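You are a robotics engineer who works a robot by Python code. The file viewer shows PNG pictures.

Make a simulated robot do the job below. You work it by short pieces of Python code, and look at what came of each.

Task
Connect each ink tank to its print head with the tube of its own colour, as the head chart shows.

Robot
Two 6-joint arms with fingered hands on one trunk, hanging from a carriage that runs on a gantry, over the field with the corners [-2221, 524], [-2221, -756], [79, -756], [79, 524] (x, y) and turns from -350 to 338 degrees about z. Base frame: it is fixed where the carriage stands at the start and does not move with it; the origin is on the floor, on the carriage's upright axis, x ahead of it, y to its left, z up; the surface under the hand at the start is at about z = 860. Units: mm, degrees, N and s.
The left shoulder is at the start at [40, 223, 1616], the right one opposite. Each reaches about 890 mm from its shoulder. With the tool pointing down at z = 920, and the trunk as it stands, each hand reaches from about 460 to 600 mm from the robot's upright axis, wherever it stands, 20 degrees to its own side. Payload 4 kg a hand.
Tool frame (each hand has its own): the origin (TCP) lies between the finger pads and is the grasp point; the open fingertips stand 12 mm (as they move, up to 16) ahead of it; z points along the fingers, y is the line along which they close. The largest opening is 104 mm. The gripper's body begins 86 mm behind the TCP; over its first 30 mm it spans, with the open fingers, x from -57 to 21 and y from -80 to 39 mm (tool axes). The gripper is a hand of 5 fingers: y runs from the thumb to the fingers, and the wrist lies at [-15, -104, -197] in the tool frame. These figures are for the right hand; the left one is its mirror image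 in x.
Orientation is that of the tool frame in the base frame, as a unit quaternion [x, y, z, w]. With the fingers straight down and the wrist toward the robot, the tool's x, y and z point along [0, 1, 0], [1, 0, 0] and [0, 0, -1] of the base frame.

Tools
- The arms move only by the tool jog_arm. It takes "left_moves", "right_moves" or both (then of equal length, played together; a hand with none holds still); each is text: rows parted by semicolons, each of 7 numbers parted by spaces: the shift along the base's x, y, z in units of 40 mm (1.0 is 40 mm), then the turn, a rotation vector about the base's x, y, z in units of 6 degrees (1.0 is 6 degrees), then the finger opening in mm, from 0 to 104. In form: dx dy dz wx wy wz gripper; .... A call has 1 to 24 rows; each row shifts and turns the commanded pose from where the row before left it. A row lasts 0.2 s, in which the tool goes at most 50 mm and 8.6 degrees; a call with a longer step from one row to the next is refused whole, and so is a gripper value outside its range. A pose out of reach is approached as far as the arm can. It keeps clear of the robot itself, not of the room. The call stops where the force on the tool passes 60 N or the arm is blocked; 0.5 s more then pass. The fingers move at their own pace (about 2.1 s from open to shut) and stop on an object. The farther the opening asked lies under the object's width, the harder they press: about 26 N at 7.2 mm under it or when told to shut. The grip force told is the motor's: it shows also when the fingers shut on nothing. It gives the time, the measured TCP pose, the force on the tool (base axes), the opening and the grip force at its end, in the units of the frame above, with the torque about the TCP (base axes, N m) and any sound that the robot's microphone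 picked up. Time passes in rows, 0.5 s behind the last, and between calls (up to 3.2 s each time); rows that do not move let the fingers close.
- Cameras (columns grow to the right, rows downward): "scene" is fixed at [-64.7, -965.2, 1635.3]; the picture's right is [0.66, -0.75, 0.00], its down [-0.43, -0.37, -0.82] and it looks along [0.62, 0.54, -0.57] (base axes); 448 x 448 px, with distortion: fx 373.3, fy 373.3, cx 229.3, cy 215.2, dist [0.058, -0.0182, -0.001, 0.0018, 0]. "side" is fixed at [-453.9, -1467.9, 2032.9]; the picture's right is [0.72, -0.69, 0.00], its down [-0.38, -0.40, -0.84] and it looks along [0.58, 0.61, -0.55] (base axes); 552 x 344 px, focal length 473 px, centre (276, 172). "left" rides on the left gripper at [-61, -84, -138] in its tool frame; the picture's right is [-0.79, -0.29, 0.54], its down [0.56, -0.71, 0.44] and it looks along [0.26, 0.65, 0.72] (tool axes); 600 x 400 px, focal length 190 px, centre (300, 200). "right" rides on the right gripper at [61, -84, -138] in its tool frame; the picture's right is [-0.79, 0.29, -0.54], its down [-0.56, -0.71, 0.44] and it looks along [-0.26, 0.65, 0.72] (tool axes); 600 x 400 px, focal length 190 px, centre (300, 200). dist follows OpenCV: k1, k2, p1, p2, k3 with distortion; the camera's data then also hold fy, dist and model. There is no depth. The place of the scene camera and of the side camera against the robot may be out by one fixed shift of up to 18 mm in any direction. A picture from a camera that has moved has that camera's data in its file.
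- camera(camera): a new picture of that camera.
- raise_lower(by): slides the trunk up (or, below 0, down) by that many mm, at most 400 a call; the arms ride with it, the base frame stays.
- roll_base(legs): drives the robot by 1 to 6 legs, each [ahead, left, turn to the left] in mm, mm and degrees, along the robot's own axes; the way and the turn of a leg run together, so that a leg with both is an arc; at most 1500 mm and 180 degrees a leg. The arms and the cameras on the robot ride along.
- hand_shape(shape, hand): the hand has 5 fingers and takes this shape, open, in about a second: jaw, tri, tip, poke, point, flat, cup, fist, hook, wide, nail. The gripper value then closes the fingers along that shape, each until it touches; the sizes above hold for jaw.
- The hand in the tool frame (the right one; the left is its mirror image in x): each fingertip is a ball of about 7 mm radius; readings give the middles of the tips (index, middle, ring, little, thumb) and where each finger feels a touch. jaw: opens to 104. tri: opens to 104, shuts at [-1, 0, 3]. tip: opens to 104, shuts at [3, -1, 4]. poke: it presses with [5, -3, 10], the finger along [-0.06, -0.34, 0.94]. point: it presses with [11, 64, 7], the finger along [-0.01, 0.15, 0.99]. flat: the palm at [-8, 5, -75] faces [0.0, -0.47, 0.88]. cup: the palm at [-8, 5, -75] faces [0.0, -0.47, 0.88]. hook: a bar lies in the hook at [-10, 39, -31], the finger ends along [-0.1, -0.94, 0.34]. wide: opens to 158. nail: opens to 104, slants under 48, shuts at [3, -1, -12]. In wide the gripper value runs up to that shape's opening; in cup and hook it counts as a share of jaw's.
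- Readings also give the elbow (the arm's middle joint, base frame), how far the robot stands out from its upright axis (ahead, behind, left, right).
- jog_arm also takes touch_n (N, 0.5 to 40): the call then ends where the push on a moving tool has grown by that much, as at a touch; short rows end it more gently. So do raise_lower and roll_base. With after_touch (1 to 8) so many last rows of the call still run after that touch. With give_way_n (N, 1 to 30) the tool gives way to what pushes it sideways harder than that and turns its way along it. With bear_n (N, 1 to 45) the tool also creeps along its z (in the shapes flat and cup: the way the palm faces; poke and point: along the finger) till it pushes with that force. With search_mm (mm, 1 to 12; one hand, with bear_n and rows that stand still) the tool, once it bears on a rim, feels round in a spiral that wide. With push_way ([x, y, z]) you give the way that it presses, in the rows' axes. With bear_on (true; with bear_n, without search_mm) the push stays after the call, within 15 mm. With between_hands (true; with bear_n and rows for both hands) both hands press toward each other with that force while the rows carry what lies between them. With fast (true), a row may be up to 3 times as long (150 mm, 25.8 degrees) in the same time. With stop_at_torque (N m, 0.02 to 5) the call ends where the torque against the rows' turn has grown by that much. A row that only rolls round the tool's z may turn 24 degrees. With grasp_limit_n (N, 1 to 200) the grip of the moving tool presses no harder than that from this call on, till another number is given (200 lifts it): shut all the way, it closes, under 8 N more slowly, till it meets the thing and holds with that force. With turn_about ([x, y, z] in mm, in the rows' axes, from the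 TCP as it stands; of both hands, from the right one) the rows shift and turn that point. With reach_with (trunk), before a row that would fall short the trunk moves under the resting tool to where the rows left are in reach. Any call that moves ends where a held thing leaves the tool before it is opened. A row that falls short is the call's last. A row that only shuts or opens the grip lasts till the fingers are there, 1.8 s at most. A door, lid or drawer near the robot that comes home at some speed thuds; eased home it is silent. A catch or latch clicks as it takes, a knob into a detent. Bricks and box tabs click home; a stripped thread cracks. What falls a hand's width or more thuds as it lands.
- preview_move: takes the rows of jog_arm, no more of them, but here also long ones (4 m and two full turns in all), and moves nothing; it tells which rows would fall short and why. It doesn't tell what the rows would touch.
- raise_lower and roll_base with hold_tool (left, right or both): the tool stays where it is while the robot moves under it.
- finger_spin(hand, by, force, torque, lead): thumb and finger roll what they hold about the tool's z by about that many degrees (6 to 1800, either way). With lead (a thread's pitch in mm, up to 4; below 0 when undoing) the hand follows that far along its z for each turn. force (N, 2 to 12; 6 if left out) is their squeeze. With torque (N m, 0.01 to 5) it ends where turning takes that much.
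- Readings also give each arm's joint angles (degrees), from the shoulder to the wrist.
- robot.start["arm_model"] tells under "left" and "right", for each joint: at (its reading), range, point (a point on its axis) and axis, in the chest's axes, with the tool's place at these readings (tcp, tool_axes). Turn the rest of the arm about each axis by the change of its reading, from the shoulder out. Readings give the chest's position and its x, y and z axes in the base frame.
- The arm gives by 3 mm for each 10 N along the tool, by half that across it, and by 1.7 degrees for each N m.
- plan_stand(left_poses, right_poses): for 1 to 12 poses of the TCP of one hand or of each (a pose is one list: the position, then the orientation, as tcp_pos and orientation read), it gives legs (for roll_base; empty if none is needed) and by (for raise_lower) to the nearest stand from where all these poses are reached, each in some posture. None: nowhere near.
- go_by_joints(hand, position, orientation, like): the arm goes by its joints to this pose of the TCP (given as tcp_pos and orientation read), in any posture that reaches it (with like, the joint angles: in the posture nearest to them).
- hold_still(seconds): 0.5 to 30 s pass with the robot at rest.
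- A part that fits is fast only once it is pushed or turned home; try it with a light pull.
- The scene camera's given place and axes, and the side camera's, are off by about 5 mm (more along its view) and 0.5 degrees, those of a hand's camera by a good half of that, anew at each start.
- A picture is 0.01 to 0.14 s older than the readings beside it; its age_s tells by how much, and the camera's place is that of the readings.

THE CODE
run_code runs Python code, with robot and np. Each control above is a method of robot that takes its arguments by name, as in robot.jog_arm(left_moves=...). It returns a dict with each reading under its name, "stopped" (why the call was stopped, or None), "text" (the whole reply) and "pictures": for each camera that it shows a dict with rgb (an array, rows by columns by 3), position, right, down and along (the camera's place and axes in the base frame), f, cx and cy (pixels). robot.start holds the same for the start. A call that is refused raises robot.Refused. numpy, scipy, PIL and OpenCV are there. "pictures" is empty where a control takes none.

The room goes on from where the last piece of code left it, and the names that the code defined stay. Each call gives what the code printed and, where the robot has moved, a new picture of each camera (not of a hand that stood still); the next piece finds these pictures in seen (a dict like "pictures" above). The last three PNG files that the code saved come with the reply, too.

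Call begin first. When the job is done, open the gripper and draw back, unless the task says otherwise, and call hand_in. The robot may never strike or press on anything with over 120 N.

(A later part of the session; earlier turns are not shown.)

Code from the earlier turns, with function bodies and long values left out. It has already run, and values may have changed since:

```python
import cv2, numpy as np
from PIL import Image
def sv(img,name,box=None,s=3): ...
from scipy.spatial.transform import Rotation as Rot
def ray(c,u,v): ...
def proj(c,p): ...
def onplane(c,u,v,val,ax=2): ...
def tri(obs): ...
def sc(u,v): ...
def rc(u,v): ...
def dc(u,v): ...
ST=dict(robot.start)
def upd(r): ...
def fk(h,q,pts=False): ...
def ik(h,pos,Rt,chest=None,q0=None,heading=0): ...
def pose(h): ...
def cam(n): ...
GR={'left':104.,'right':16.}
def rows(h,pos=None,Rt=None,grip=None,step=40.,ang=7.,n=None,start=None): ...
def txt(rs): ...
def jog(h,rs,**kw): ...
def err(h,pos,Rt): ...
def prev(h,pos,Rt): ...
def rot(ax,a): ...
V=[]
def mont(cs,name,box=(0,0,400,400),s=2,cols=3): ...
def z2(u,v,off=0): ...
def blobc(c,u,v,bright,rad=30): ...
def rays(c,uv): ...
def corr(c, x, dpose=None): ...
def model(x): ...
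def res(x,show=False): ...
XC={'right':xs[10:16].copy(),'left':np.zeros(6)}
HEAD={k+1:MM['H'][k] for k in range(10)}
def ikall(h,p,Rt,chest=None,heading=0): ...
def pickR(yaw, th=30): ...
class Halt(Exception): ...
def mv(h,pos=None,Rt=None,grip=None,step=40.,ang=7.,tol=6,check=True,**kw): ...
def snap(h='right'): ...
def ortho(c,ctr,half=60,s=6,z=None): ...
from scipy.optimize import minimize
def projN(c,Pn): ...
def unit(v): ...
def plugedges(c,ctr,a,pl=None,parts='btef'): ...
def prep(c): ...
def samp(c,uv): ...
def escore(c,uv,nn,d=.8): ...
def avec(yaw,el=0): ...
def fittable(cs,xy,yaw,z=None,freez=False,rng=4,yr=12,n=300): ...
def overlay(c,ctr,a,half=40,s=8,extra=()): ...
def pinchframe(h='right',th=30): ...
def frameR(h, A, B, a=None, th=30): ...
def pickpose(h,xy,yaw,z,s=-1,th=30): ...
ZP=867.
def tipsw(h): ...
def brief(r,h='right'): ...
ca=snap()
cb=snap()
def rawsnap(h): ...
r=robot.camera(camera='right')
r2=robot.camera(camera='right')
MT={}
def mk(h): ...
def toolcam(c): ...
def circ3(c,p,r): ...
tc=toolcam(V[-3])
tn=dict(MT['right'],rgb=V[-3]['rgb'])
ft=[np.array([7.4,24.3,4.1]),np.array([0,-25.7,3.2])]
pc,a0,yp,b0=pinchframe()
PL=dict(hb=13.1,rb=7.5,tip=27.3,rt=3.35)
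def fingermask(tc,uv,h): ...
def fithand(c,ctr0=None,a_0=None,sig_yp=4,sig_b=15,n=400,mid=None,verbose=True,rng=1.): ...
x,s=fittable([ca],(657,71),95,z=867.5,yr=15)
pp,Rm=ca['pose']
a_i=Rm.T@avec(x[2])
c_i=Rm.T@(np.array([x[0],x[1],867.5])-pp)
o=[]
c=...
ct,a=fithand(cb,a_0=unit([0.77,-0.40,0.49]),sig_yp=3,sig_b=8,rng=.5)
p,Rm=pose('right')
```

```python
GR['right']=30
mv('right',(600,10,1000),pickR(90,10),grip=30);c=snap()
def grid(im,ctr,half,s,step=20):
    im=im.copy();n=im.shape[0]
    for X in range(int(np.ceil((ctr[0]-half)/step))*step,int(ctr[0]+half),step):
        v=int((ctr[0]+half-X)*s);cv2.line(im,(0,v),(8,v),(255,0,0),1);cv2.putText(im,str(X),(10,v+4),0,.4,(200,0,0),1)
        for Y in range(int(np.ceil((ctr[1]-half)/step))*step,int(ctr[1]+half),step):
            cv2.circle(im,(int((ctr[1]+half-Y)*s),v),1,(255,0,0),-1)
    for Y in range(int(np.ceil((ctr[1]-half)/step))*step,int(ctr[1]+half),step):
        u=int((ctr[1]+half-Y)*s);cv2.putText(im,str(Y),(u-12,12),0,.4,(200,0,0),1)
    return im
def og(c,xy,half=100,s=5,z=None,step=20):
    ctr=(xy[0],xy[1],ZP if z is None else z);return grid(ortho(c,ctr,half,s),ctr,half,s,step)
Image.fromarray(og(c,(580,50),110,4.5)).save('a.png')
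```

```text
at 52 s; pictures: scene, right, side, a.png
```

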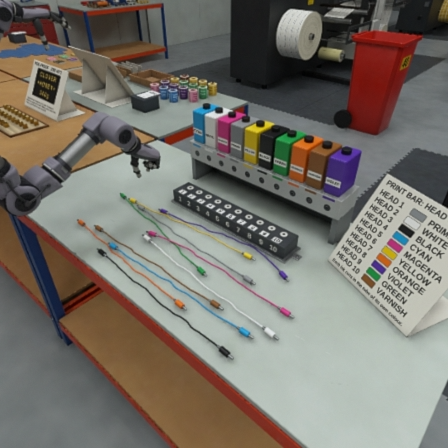

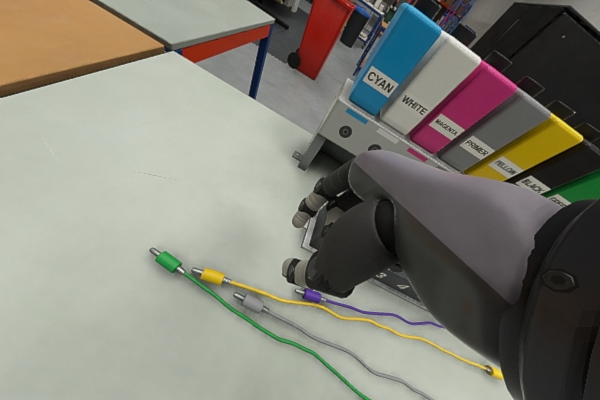

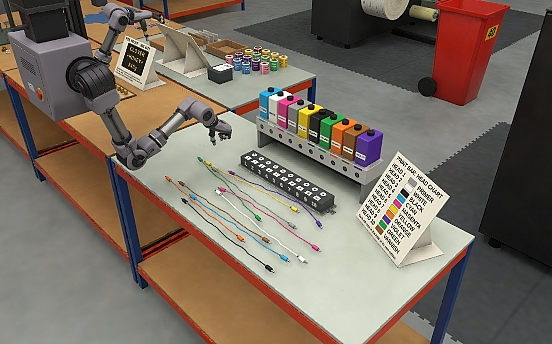

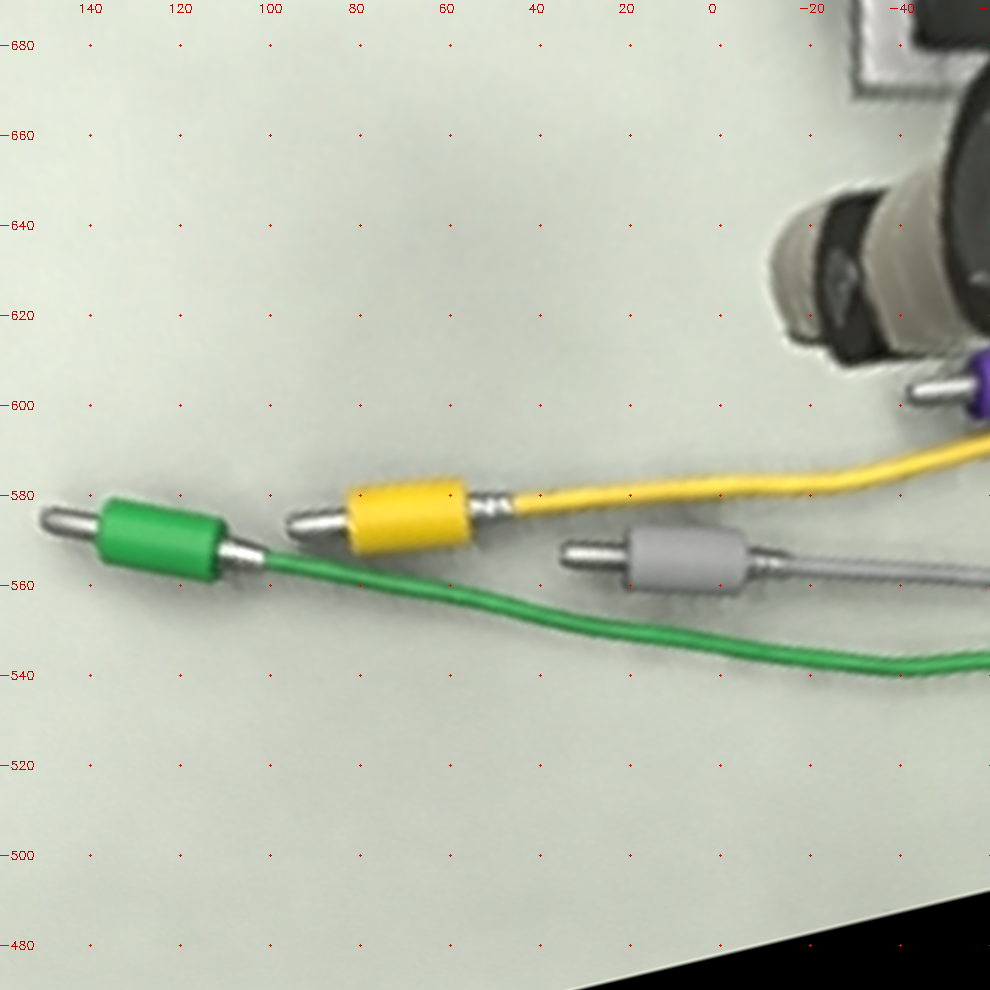

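```python
EST={h:pose(h) for h in('left','right')}
def meas(h): return np.array(ST[h+'_tcp_pos'],float),Rot.from_quat(ST[h+'_orientation']).as_matrix()
def pose(h): return EST[h][0].copy(),EST[h][1].copy()
def resync():
    for h in EST: EST[h]=meas(h)
def jog(h,rs,**kw):
    r=None
    for i in range(0,len(rs),24):
        ch=rs[i:i+24]
        r=upd(robot.jog_arm(**{h+'_moves':txt(ch)},**kw))
        GR[h]=ch[-1][6]
        p,Rm=EST[h]
        for x in ch: p=p+np.array(x[:3])*40;Rm=Rot.from_rotvec(np.radians(np.array(x[3:6])*6)).as_matrix()@Rm
        pm,Rq=meas(h);dv=Rot.from_matrix(Rq@Rm.T).as_rotvec()
        if r['stopped'] or 'bear_n' in kw or 'give_way_n' in kw or 'turn_about' in kw or np.linalg.norm(pm-p)>5 or np.linalg.norm(dv)>.03: EST[h]=(pm,Rq)
        else: EST[h]=(p+.3*(pm-p),Rot.from_rotvec(.3*dv).as_matrix()@Rm)
        if r['stopped']:
            if 'as much as was asked' not in r['stopped']: print('STOPPED',r['stopped'])
            break
    for l in r['text'].split('\n'):
        if l.startswith('heard'):print('!!',l)
    return r
def roll(dx=0,dy=0,dt=0,**kw):
    r=upd(robot.roll_base(legs=[[dx,dy,dt]],**kw));resync()
    if r['stopped']: raise Halt(r['text'])
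    return r
def lift(dz,**kw):
    r=upd(robot.raise_lower(by=dz,**kw));resync()
    if r['stopped']: raise Halt(r['text'])
    return r
def down(h,mm,n=2.5,st=2.,g=None,d=(0,0,-1)):
    d=np.array(d,float)*st/40
    return jog(h,[[*d,0,0,0,GR[h] if g is None else g]]*int(np.ceil(mm/st)),touch_n=n)
mv('right',(600,230,960),pickR(90,30),grip=24,check=True) if False else None
roll(0,130)
def touchtest(sh,th,g=22):
    zc=3 if sh!='nail' else -12
    Rt=frameR('right',avec(80),(0,0,-1),th=th);p=np.array([620,250,860+32.])-Rt@np.array([3,-1,zc])
    mv('right',p,Rt,grip=g)
    r=down('right',30,2.)
    pm,Rq=meas('right');tw=pm+np.array(r['right_fingertips'])@Rq.T
    print(sh,th,'tip heights',tw[:,2]-860,'touch',r.get('right_touch'),r['right_force'],bool(r['stopped']))
    mv('right',p,Rt)
mv('right',(620,250,950),frameR('right',avec(80),(0,0,-1),th=0),grip=22)
for th in(0,20,30,40,45): touchtest('tip',th)
```

```text
Traceback (most recent call last):
  File "code23", line 45, in <module>
    mv('right',(620,250,950),frameR('right',avec(80),(0,0,-1),th=0),grip=22)
    ~~^^^^^^^^^^^^^^^^^^^^^^^^^^^^^^^^^^^^^^^^^^^^^^^^^^^^^^^^^^^^^^^^^^^^^^
  File "code13", line 11, in mv
    if 'would fall short' in t: raise Halt(t)
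                                ^^^^^^^^^^^^^
Halt: right hand would fall short: row 1, 2, 3 (row 1: the arm would meet the robot's body; short by 20.0 mm and 4.0 degrees; the last pose is in reach with the trunk moved by 200.0 mm; with reach_with the robot looks for a place from which the rows are in reach)
right fingertips at the last pose, as now bent (base frame): [[643.0, 247.0, 947.0], [611.0, 243.0, 997.0], [601.0, 230.0, 1005.0], [591.0, 217.0, 1012.0], [600.0, 259.0, 946.0]]
at 53 s; pictures: scene, right, left, side
```

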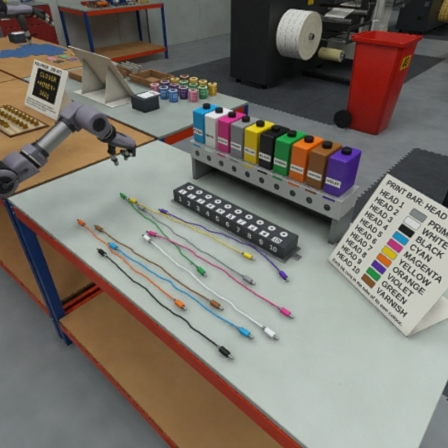

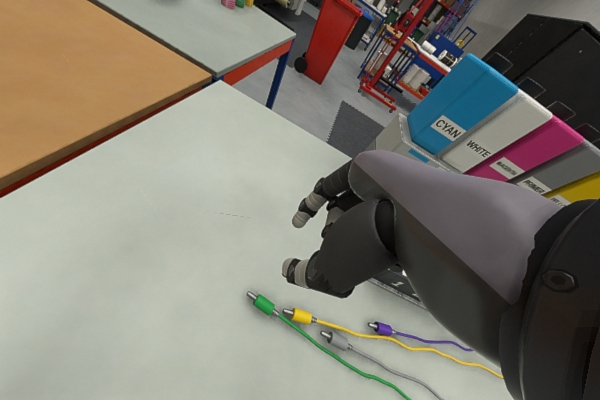

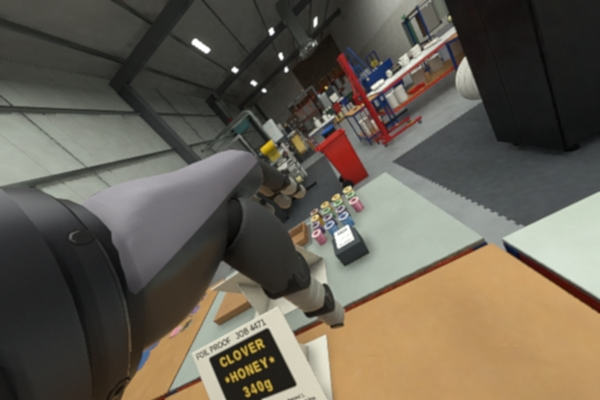

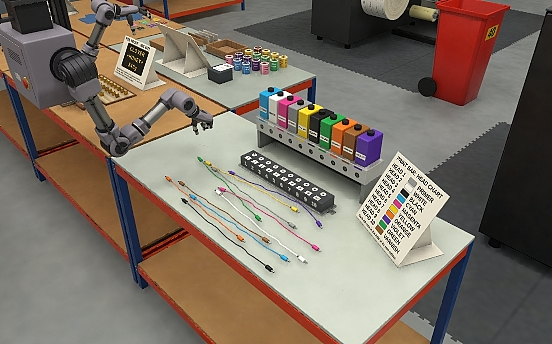

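```python
SP=np.array([680,150,0.])
def touchtest(sh,th,g=22):
    zc=3 if sh!='nail' else -12
    Rt=frameR('right',avec(90),(0,0,-1),th=th);p=SP+[0,0,860+34.]-Rt@np.array([3,-1,zc])
    mv('right',p,Rt,grip=g)
    r=down('right',32,2.)
    pm,Rq=meas('right');tw=pm+np.array(r['right_fingertips'])@Rq.T
    print(sh,th,'tip heights',tw[:,2]-860,'touch',r.get('right_touch'),r['right_force'],bool(r['stopped']),[r['right_fingertips'][i] for i in (0,4)])
    mv('right',p,Rt)
mv('right',(680,150,950),frameR('right',avec(90),(0,0,-1),th=0),grip=22)
for th in(0,20,30,40,46): touchtest('tip',th)
mv('right',(680,150,930),frameR('right',avec(90),(0,0,-1),th=30))
upd(robot.hand_shape(shape='nail',hand='right'));jog('right',[[0,0,0,0,0,0,22]])
for th in(35,20,0): touchtest('nail',th)
```

```text
Traceback (most recent call last):
  File "code24", line 11, in <module>
    mv('right',(680,150,950),frameR('right',avec(90),(0,0,-1),th=0),grip=22)
    ~~^^^^^^^^^^^^^^^^^^^^^^^^^^^^^^^^^^^^^^^^^^^^^^^^^^^^^^^^^^^^^^^^^^^^^^
  File "code13", line 11, in mv
    if 'would fall short' in t: raise Halt(t)
                                ^^^^^^^^^^^^^
Halt: right hand would fall short: row 2 (row 2: the arm would meet the robot's body; short by 32.0 mm and 5.0 degrees; the last pose is in reach with the trunk moved by 50.0 mm; with reach_with the robot looks for a place from which the rows are in reach)
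right fingertips at the last pose, as now bent (base frame): [[703.0, 151.0, 947.0], [672.0, 141.0, 997.0], [665.0, 127.0, 1005.0], [657.0, 112.0, 1012.0], [658.0, 155.0, 946.0]]
at 53 s; pictures: scene, side
```

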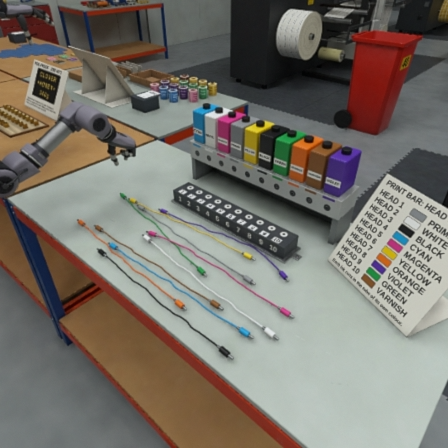

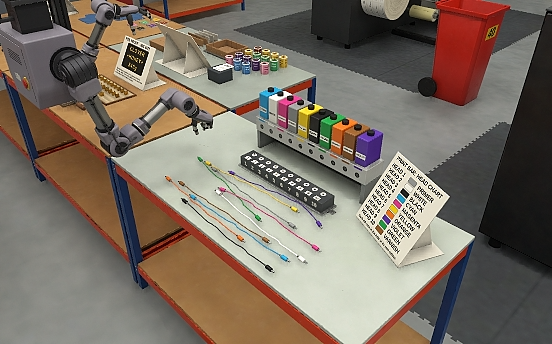

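```python
print(ik('right',(680,150,950),frameR('right',avec(90),(0,0,-1),th=0)))
roll(0,70)
mv('right',(680,150,950),frameR('right',avec(90),(0,0,-1),th=0),grip=22)
for th in(0,20,30,40,46): touchtest('tip',th)
mv('right',(680,150,930),frameR('right',avec(90),(0,0,-1),th=30))
upd(robot.hand_shape(shape='nail',hand='right'));jog('right',[[0,0,0,0,0,0,22]])
for th in(35,20,0): touchtest('nail',th)
```

```text
(array([ 19.5, -12.8,   0. ,  79.1, -24.3, -60.8,  18.8]), np.float64(2.798557501112041e-13))
tip 0 tip heights [ 8.1 59.5 67.  73.6  8. ] touch None [-0.2, 0.4, 0.8] True [[7.0, 16.5, 5.0], [0.4, -18.9, 3.5]]
tip 20 tip heights [ 8.3 52.2 54.1 55.   8.7] touch [None, None, None, None, [-5.9, -20.5, 11.2]] [-0.5, -0.3, 1.3] True [[7.0, 16.5, 5.0], [0.4, -18.9, 3.5]]
tip 30 tip heights [ 7.4 45.6 44.7 42.7  8.3] touch [[3.1, 19.3, 12.0], None, None, None, None] [-0.7, 0.3, 0.8] True [[7.0, 16.5, 5.0], [0.4, -18.9, 3.5]]
tip 40 tip heights [11.7 40.7 37.9 32.2 10.8] touch None [-0.3, -0.6, 0.8] True [[5.5, 5.6, -0.5], [1.1, -4.8, -1.3]]
tip 46 tip heights [ 9.8 36.7 32.1 24.5 11.3] touch [None, None, None, [-52.4, 16.7, -39.9], None] [-0.6, -0.3, 1.7] True [[7.0, 18.3, 5.3], [-0.6, -19.9, 3.2]]
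nail 35 tip heights [12.5 32.6 30.9 27.5 12.2] touch [None, None, None, [-51.3, 16.9, -38.2], None] [0.2, 0.2, 0.0] True [[8.2, 18.2, -12.1], [0.4, -19.3, -12.6]]
nail 20 tip heights [ 9.8 37.  39.7 40.5  9.2] touch [None, None, None, None, [-4.3, -13.1, -5.5]] [0.2, 1.4, 2.0] True [[8.2, 18.2, -12.1], [0.4, -19.3, -12.6]]
nail 0 tip heights [ 9.1 42.5 50.9 57.4  8.1] touch [None, None, None, None, [3.6, -15.0, -5.5]] [0.3, -0.8, -0.2] True [[8.2, 18.2, -12.1], [0.0, -19.0, -13.2]]
at 99 s; pictures: scene, right, left, side
```

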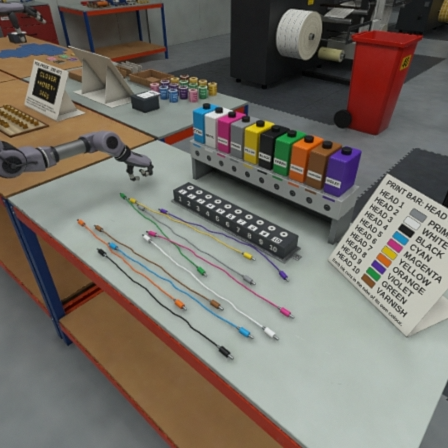

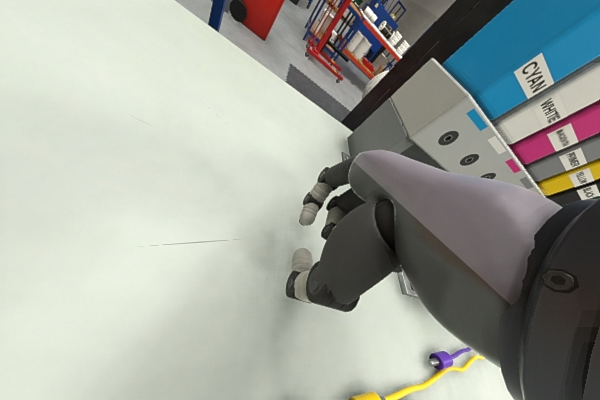

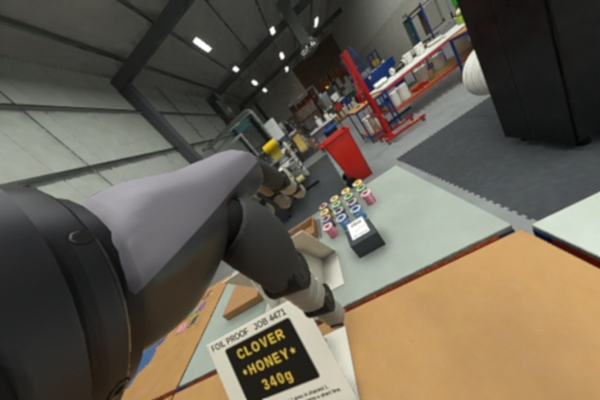

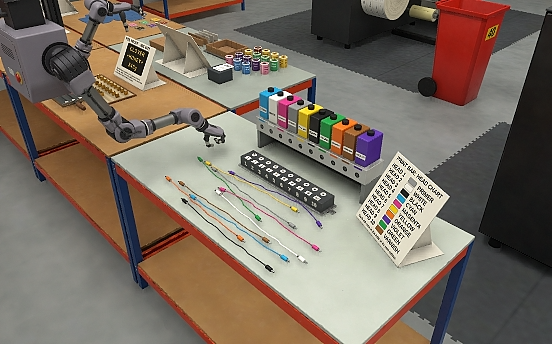

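```python
mv('right',(640,130,950),frameR('right',avec(80),(0,0,-1),th=20))
upd(robot.hand_shape(shape='tip',hand='right'));jog('right',[[0,0,0,0,0,0,28]])
ZP=867.5
def locate(h,xy,yaw,th,hz=45,back=15,opening=28,verbose=True,**kw):
    p,Rt=pickpose(h,xy,yaw,ZP+hz,s=-back,th=th)
    mv(h,p,Rt,grip=opening);c=snap(h)
    # express the camera through the filtered tool pose
    c=reanchor(c)
    x,s=fittable([c],xy,yaw,**kw)
    if verbose:print('plug',x,'score %.2f'%s)
    return x,c
def reanchor(c):
    h=c['hand'];t=corr(MT[h],XC[h]);p,Rm=c['pose'];d=dict(c)
    d['position']=p+Rm@t['position']
    for k in('right','down','along'):d[k]=Rm@t[k]
    return d
TH=38
mv('right',pickpose('right',(570,124),80,ZP+70,th=TH)[0],pickpose('right',(570,124),80,ZP,th=TH)[1])
x,c=locate('right',(570,124),80,TH)
Image.fromarray(overlay(c,np.array([x[0],x[1],ZP]),avec(x[2]),50,7)).save('a.png')
p,Rt=pickpose('right',x[:2],x[2],ZP+22,s=0,th=TH);mv('right',p,Rt)
mv('right',p-[0,0,15],Rt,step=10)
r=down('right',14,2.);brief(r);print(tipsw('right')[:,2])
c0=snap()
r=jog('right',[[0,0,0,0,0,0,0]]*8,grasp_limit_n=7,bear_n=3,push_way=[0,0,-1]);brief(r);c1=snap()
mont([c0,c1],'b.png',(240,190,360,300),6,2)
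```

```text
plug [569.7 122.3  79.4] score 4.53
{'tcp_pos': [569.0, 118.6, 874.5], 'force': [-0.2, -0.2, -0.1], 'torque': [-0.02, -0.03, -0.03], 'grip_width': 27.2, 'grip_force': 0.1, 'touch': [None, None, [-32.6, 25.2, -29.0], None, None]} [[6.6, 20.2, 3.8], [-0.1, -21.6, 3.6]] ["stopped in row 2 (right hand): the force on the tool changed by as much as was asked; the commanded pose now lies on the row's line, as far along as the tool got"]
[873.3 905.8 903.4 899.3 873.9]
{'tcp_pos': [569.8, 116.0, 874.2], 'force': [-0.6, 0.6, 3.1], 'mean force': [-0.57, 0.44, 3.0], 'torque': [-0.03, 0.0, 0.02], 'grip_width': 7.8, 'grip_force': 5.1, 'touch': [[3.3, 2.0, 5.9], None, [-32.8, 22.2, -29.2], None, [-0.8, -9.2, 5.4]]} [[6.6, 6.9, 4.6], [-0.2, -14.3, 2.7]] []
at 110 s; pictures: scene, right, side, a.png, b.png
```

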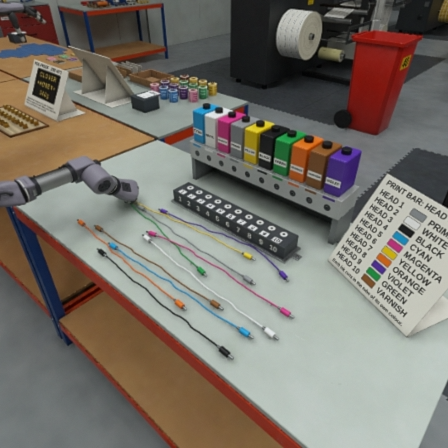

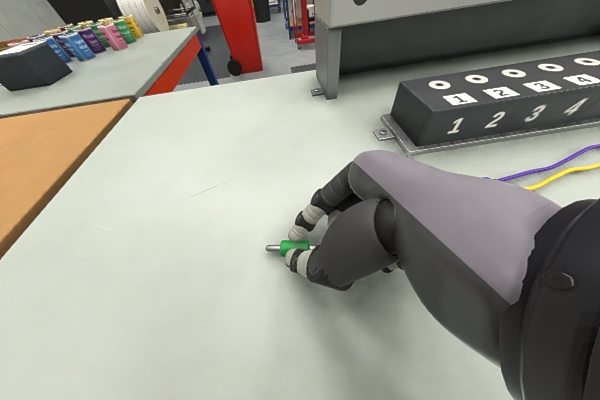

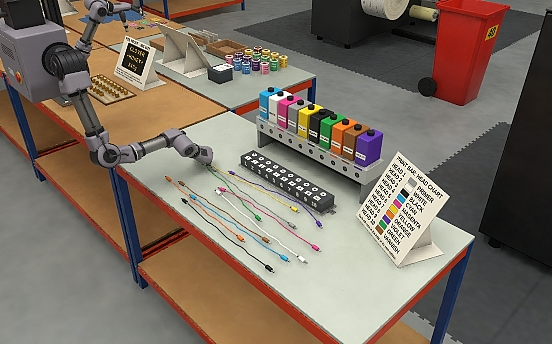

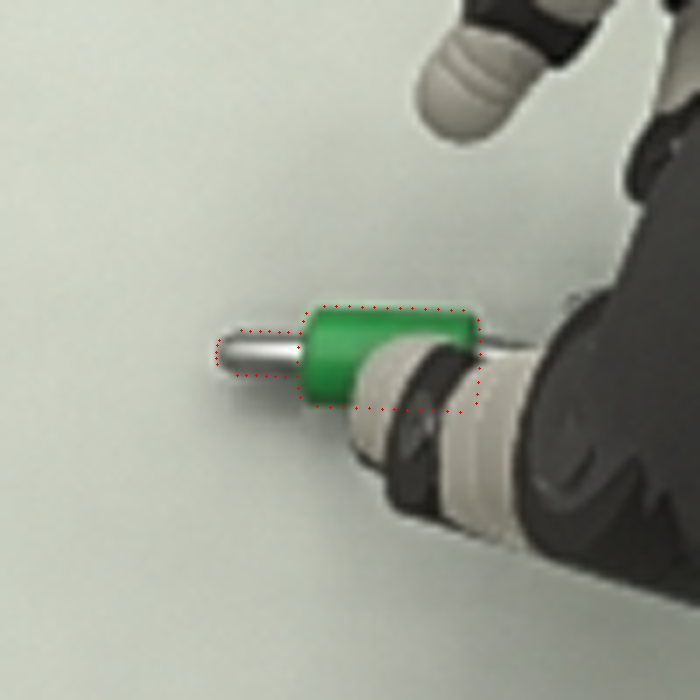

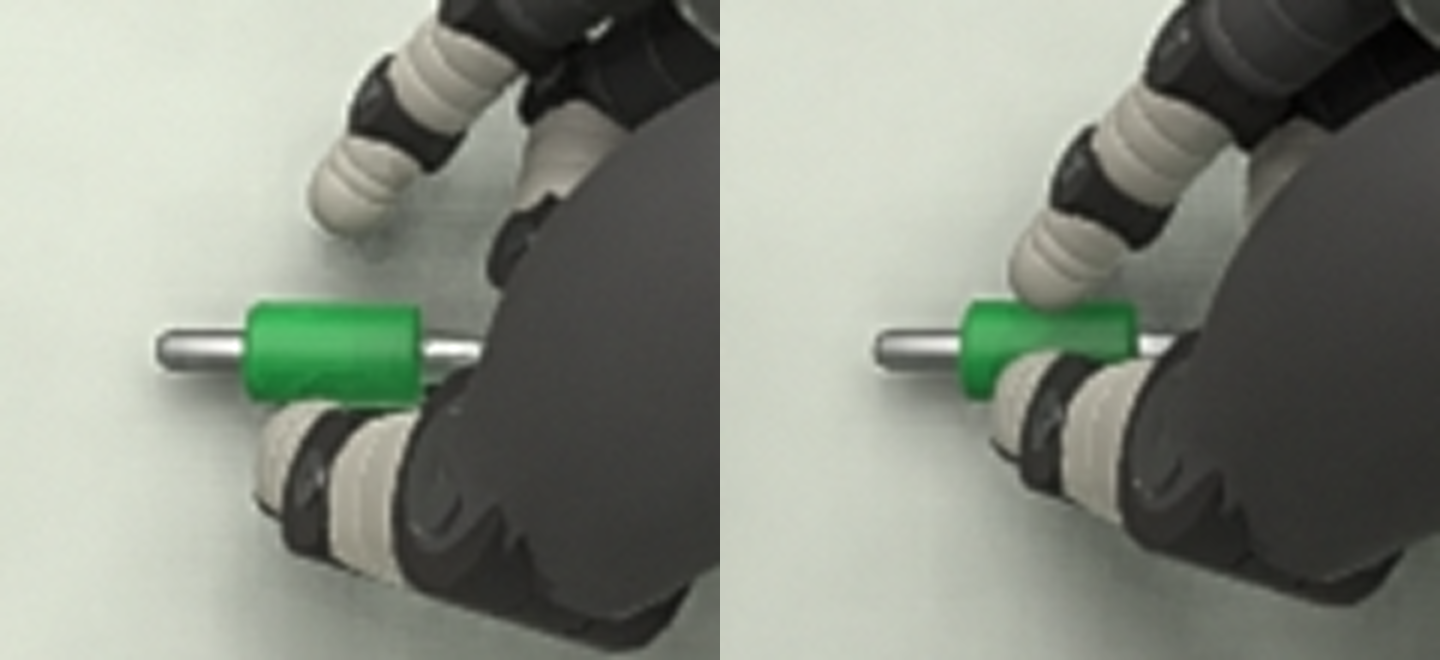

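```python
jog('right',[[0,0,0,0,0,0,28]]);p,Rm=pose('right');mv('right',p+[0,0,12],Rm)
TH=26
p,Rt=pickpose('right',x[:2],x[2],ZP+18,s=0,th=TH);mv('right',p,Rt)
c=reanchor(snap());x,s=fittable([c],x[:2],x[2]);print(x,s)
p,Rt=pickpose('right',x[:2],x[2],ZP+8,s=0,th=TH);mv('right',p,Rt)
r=down('right',14,2.);brief(r);print(tipsw('right')[:,2])
c0=snap()
r=jog('right',[[0,0,0,0,0,0,0]]*6,grasp_limit_n=7,bear_n=3,push_way=[0,0,-1]);brief(r);c1=snap();print(tipsw('right')[:,2])
r=jog('right',[[0,0,4/40,0,0,0,0]]*4);brief(r);c2=snap()
r=upd(robot.hold_still(seconds=4));brief(r);c3=snap()
mont([c0,c1,c2,c3],'b.png',(240,190,360,300),6,2)
```

```text
[569.1 121.2  80.6] 4.5743818283081055
{'tcp_pos': [569.0, 117.3, 871.1], 'force': [-0.1, -0.3, 0.4], 'torque': [0.02, 0.01, 0.02], 'grip_width': 30.4, 'grip_force': 0.1, 'touch': [None, None, None, None, [-5.7, -25.1, 10.9]]} [[7.0, 20.4, 3.6], [-0.5, -22.1, 2.1]] ["stopped in row 5 (right hand): the force on the tool changed by as much as was asked; the commanded pose now lies on the row's line, as far along as the tool got"]
[869.6 909.5 910.1 909.  870.5]
{'tcp_pos': [569.5, 116.9, 871.7], 'force': [-1.5, 0.6, 2.5], 'mean force': [-0.86, 1.16, 3.39], 'torque': [0.01, 0.08, -0.02], 'grip_width': 8.8, 'grip_force': 7.2, 'touch': [[4.4, 6.1, 4.5], None, None, None, [-1.4, -9.9, 7.3]]} [[6.2, 10.0, 4.1], [-0.3, -12.2, 2.6]] []
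[870.1 920.8 918.6 916.1 870. ]
{'tcp_pos': [569.9, 116.6, 888.3], 'force': [-0.7, -0.1, 0.6], 'torque': [-0.01, 0.01, -0.01], 'grip_width': 8.3, 'grip_force': 3.3, 'touch': [[4.2, 7.5, 6.1], None, None, None, [1.0, -7.4, 4.6]]} [[5.9, 11.6, 4.1], [1.0, -13.0, 2.8]] []
{'tcp_pos': [569.8, 116.7, 888.0], 'force': [-0.3, -0.1, -0.8], 'mean force': [0.02, -0.23, -0.27], 'torque': [0.0, -0.02, -0.01], 'grip_width': 8.3, 'grip_force': 3.1, 'touch': [[3.3, 6.7, 6.1], None, None, None, [0.9, -6.7, 4.8]]} [[5.9, 11.6, 4.1], [1.0, -13.0, 2.8]] []
at 124 s; pictures: scene, right, side, b.png
```

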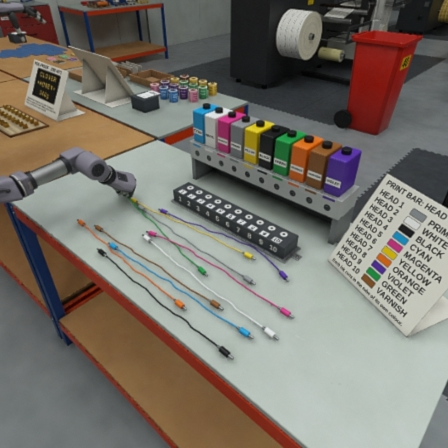

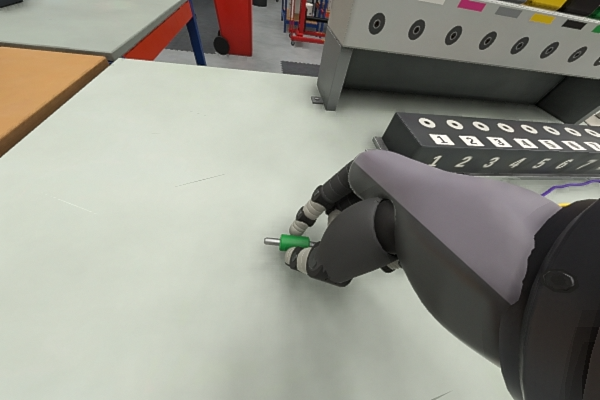

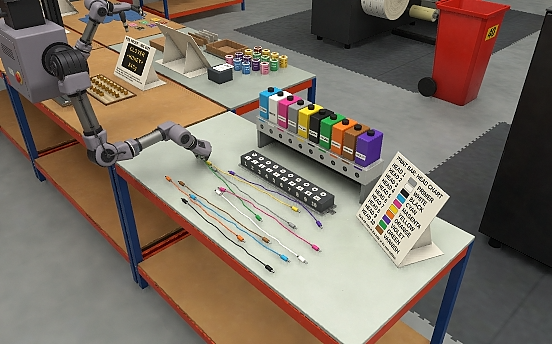

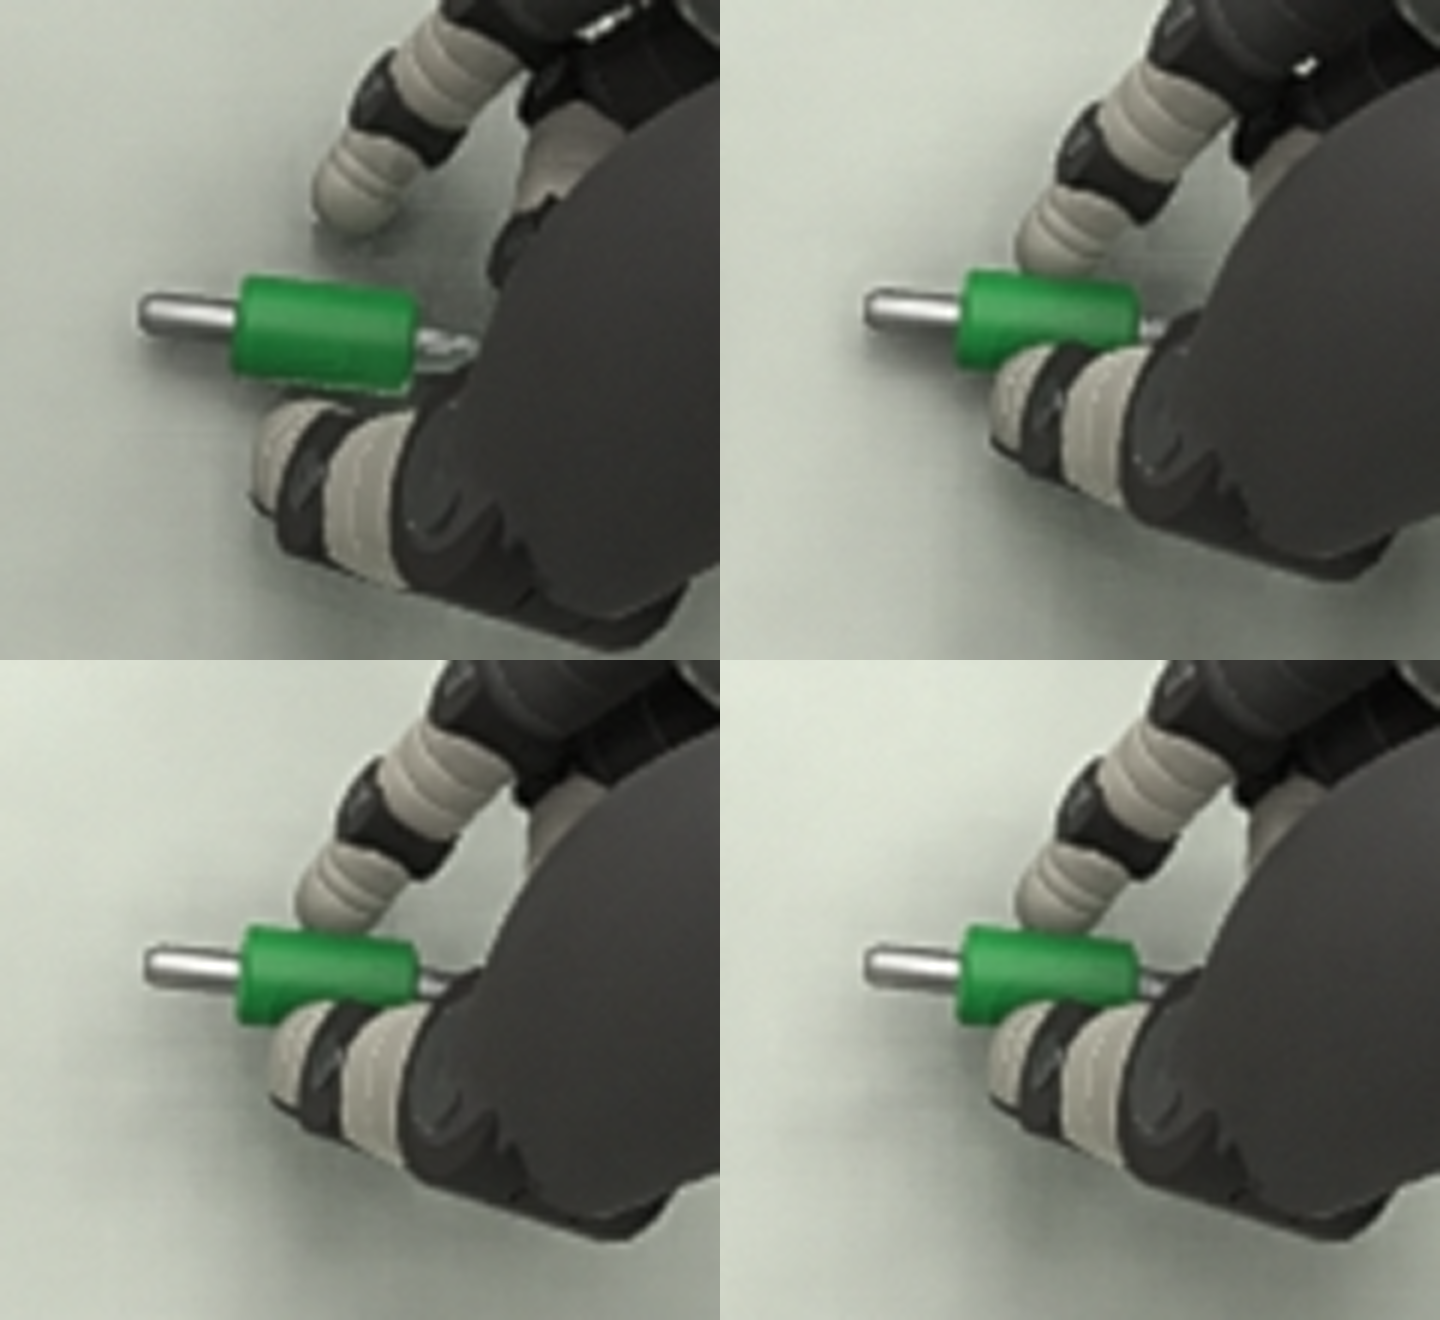

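```python
cs=[]
for g in(10,15,20):
    r=jog('right',[[0,0,0,0,0,0,0]]*5,grasp_limit_n=g);brief(r)
    r=upd(robot.hold_still(seconds=3));brief(r);cs.append(snap())
mont([c3]+cs,'b.png',(240,190,360,300),6,2)
```

```text
{'tcp_pos': [569.8, 116.7, 888.0], 'force': [0.8, -0.8, -1.0], 'mean force': [0.14, -0.07, -0.09], 'torque': [0.02, -0.03, 0.0], 'grip_width': 9.5, 'grip_force': 4.7, 'touch': [[3.0, 5.8, 5.6], None, None, None, [1.0, -8.0, 4.4]]} [[6.0, 10.1, 3.6], [0.0, -13.7, 2.5]] []
{'tcp_pos': [569.8, 116.7, 888.0], 'force': [0.1, -0.4, 0.2], 'mean force': [-0.03, -0.16, -0.17], 'torque': [-0.01, -0.01, 0.03], 'grip_width': 9.5, 'grip_force': 4.3, 'touch': [[4.2, 5.8, 4.7], None, None, None, [1.9, -8.8, 5.1]]} [[6.0, 10.1, 3.6], [0.0, -13.7, 2.5]] []
{'tcp_pos': [569.8, 116.7, 888.0], 'force': [-0.3, 0.1, 0.2], 'mean force': [0.07, -0.12, -0.01], 'torque': [0.03, -0.01, -0.01], 'grip_width': 8.4, 'grip_force': 6.7, 'touch': [[4.2, 5.4, 5.3], None, None, None, [0.8, -7.3, 5.6]]} [[6.0, 10.1, 3.6], [0.0, -13.7, 2.5]] []
{'tcp_pos': [569.8, 116.7, 888.0], 'force': [0.0, -0.6, -0.1], 'mean force': [-0.07, -0.16, -0.15], 'torque': [0.01, 0.02, -0.02], 'grip_width': 8.4, 'grip_force': 6.9, 'touch': [[3.8, 6.3, 5.9], None, None, None, [1.3, -8.2, 4.8]]} [[6.0, 10.1, 3.6], [0.0, -13.7, 2.5]] []
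{'tcp_pos': [569.8, 116.7, 888.0], 'force': [0.6, 0.6, -0.1], 'mean force': [-0.2, 0.01, -0.28], 'torque': [0.0, -0.01, 0.0], 'grip_width': 7.5, 'grip_force': 8.7, 'touch': [[5.3, 6.0, 5.3], None, None, None, [1.2, -6.5, 5.0]]} [[6.0, 10.1, 3.6], [1.1, -12.6, 3.9]] []
{'tcp_pos': [569.8, 116.7, 888.0], 'force': [0.4, 0.3, 0.0], 'mean force': [-0.19, -0.19, -0.19], 'torque': [-0.02, 0.02, -0.01], 'grip_width': 7.5, 'grip_force': 9.2, 'touch': [[5.2, 5.3, 5.7], None, None, None, [1.5, -6.4, 4.9]]} [[6.0, 10.1, 3.6], [1.1, -12.6, 3.9]] []
at 137 s; pictures: scene, side, b.png
```

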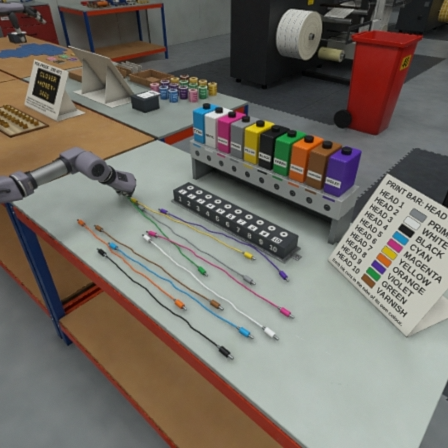

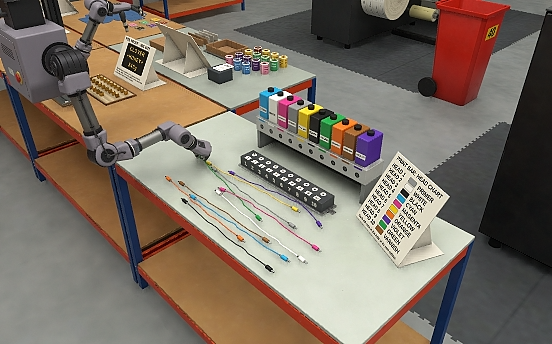

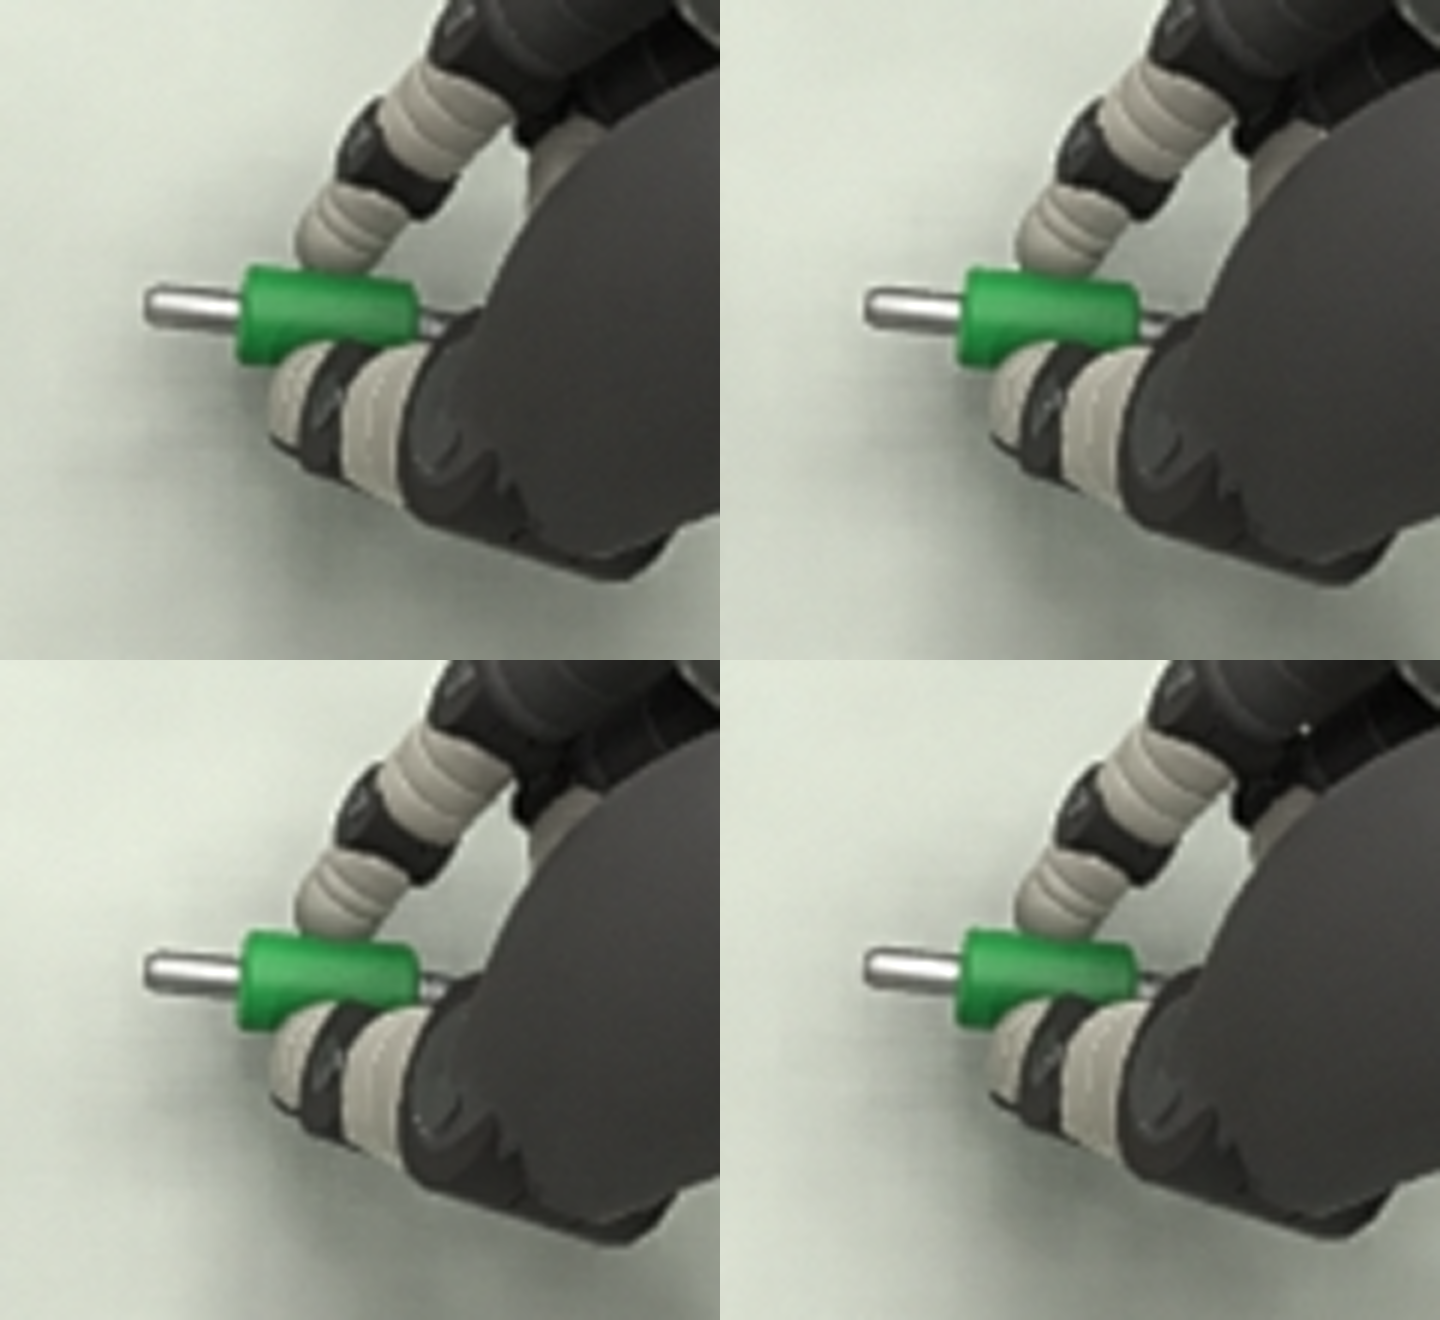

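```python
p,Rm=pose('right');mv('right',p+[-35,45,0],Rm,step=12)
r=down('right',24,1.5);brief(r)
jog('right',[[0,0,0,0,0,0,28]]);p,Rm=pose('right');mv('right',p+[0,0,40],Rm)
upd(robot.hand_shape(shape='nail',hand='right'));jog('right',[[0,0,0,0,0,0,26]])
SH={'right':'nail','left':'jaw'}
def pinchframe(h='right',th=30):
    m=1 if h=='right' else -1
    yp={'tip':unit([6.5*m,24,1.2]),'nail':unit([7*m,28,0.3]),'tri':np.array([0,1.,0]),'jaw':np.array([0,1.,0])}[SH[h]]
    pc={'tip':[3.1*m,-1.2,3.2],'nail':[3.2*m,-1,-12.5],'tri':[-.5*m,0,3.5],'jaw':[-.5*m,0,3.5]}[SH[h]]
    a0=np.array([m*np.cos(np.radians(th)),0,np.sin(np.radians(th))])
    a=unit(a0-(a0@yp)*yp);b=np.cross(a,yp)*m
    return np.array(pc),a,yp,b
c=reanchor(snap());Image.fromarray(og(c,(540,150),70,6)).save('a.png')
```

```text
{'tcp_pos': [533.7, 161.3, 871.4], 'force': [-1.2, -1.0, 1.6], 'torque': [0.0, 0.05, -0.02], 'grip_width': 6.1, 'grip_force': 9.6, 'touch': [[3.6, 6.1, 5.1], None, None, None, [1.3, -8.2, 5.7]]} [[6.2, 9.0, 4.0], [0.4, -13.3, 3.3]] ["stopped in row 9 (right hand): the force on the tool changed by as much as was asked; the commanded pose now lies on the row's line, as far along as the tool got"]
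at 146 s; pictures: scene, right, side, a.png
```

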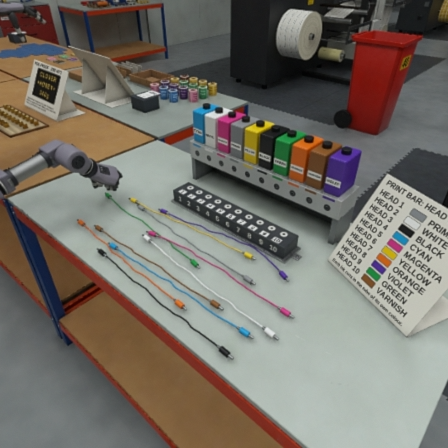

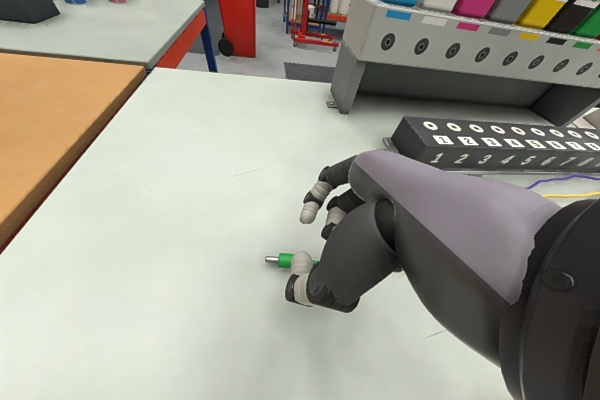

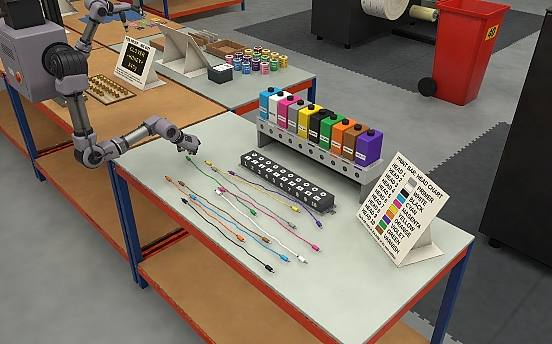

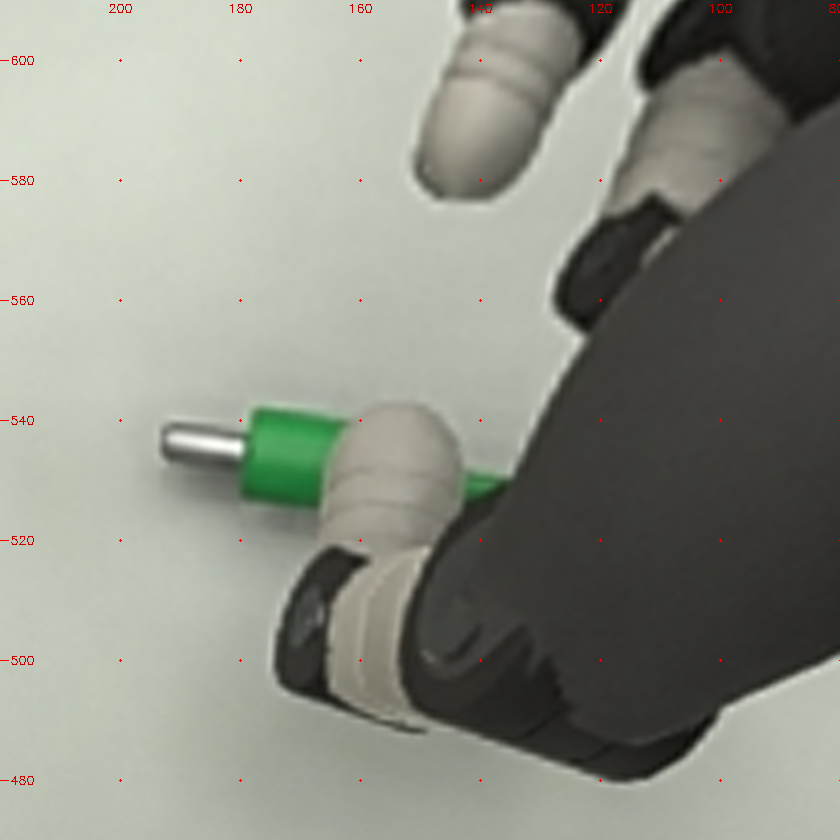

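```python
x,s=fittable([c],(534,166),83);print(x,s)
TH=26
p,Rt=pickpose('right',x[:2],x[2],ZP+25,s=0,th=TH);mv('right',p,Rt)
p,Rt=pickpose('right',x[:2],x[2],ZP+8,s=0,th=TH);mv('right',p,Rt,step=10)
r=down('right',14,2.);brief(r);print(tipsw('right')[:,2])
c0=snap()
r=jog('right',[[0,0,0,0,0,0,0]]*6,grasp_limit_n=5,bear_n=3,push_way=[0,0,-1]);brief(r);c1=snap();print(tipsw('right')[:,2])
r=jog('right',[[0,0,4/40,0,0,0,0]]*4);brief(r);c2=snap()
cs=[]
for g in(10,15,25):
    r=jog('right',[[0,0,0,0,0,0,0]]*5,grasp_limit_n=g)
    r=upd(robot.hold_still(seconds=3));brief(r);cs.append(snap())
mont([c0,c1,c2]+cs,'b.png',(240,190,360,310),5,3)
```

```text
[532.8 166.3  82. ] 3.991034984588623
{'tcp_pos': [534.0, 168.5, 854.3], 'force': [-0.4, -1.1, 0.5], 'torque': [0.01, -0.01, 0.0], 'grip_width': 25.5, 'grip_force': 0.1} [[7.4, 19.1, -12.0], [0.4, -20.9, -12.7]] ["stopped in row 7 (right hand): the force on the tool changed by as much as was asked; the commanded pose now lies on the row's line, as far along as the tool got"]
[866.4 892.2 892.8 891.8 867.9]
{'tcp_pos': [534.2, 168.4, 853.8], 'force': [-0.1, 0.2, 3.7], 'mean force': [-0.54, -0.1, 3.0], 'torque': [0.0, 0.0, 0.01], 'grip_width': 10.3, 'grip_force': 4.9, 'touch': [[4.8, 7.1, -11.1], None, None, None, [0.9, -9.0, -10.9]]} [[6.5, 9.6, -11.8], [0.7, -14.9, -14.0]] []
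[866.3 899.3 898.9 897.4 868.1]
{'tcp_pos': [533.6, 168.6, 869.3], 'force': [0.9, -0.1, 0.1], 'torque': [-0.03, -0.01, -0.03], 'grip_width': 10.2, 'grip_force': 3.1, 'touch': [[4.7, 5.1, -11.5], None, None, None, [2.3, -9.4, -12.6]]} [[7.3, 9.9, -11.8], [-0.4, -15.4, -13.6]] []
{'tcp_pos': [533.6, 168.7, 869.1], 'force': [0.4, 0.3, -0.4], 'mean force': [-0.01, -0.05, -0.18], 'torque': [-0.03, 0.03, -0.02], 'grip_width': 9.2, 'grip_force': 4.0, 'touch': [[5.5, 3.6, -12.9], None, None, None, [1.6, -8.4, -12.8]]} [[7.5, 8.6, -12.0], [-0.4, -15.4, -13.6]] []
{'tcp_pos': [533.6, 168.7, 869.1], 'force': [0.1, 0.9, -0.1], 'mean force': [-0.08, 0.03, -0.33], 'torque': [0.03, 0.01, 0.01], 'grip_width': 8.7, 'grip_force': 6.6, 'touch': [[5.5, 5.2, -11.7], None, None, None, [2.4, -9.0, -12.4]]} [[7.5, 8.6, -12.0], [0.0, -13.7, -13.9]] []
{'tcp_pos': [533.6, 168.7, 869.1], 'force': [-0.8, 0.7, 0.7], 'mean force': [-0.06, 0.03, -0.12], 'torque': [-0.01, -0.01, 0.01], 'grip_width': 8.4, 'grip_force': 10.7, 'touch': [[5.2, 4.2, -12.4], None, None, None, [2.2, -9.2, -12.6]]} [[7.5, 8.6, -12.0], [0.0, -13.7, -13.9]] []
at 165 s; pictures: scene, right, side, b.png
```

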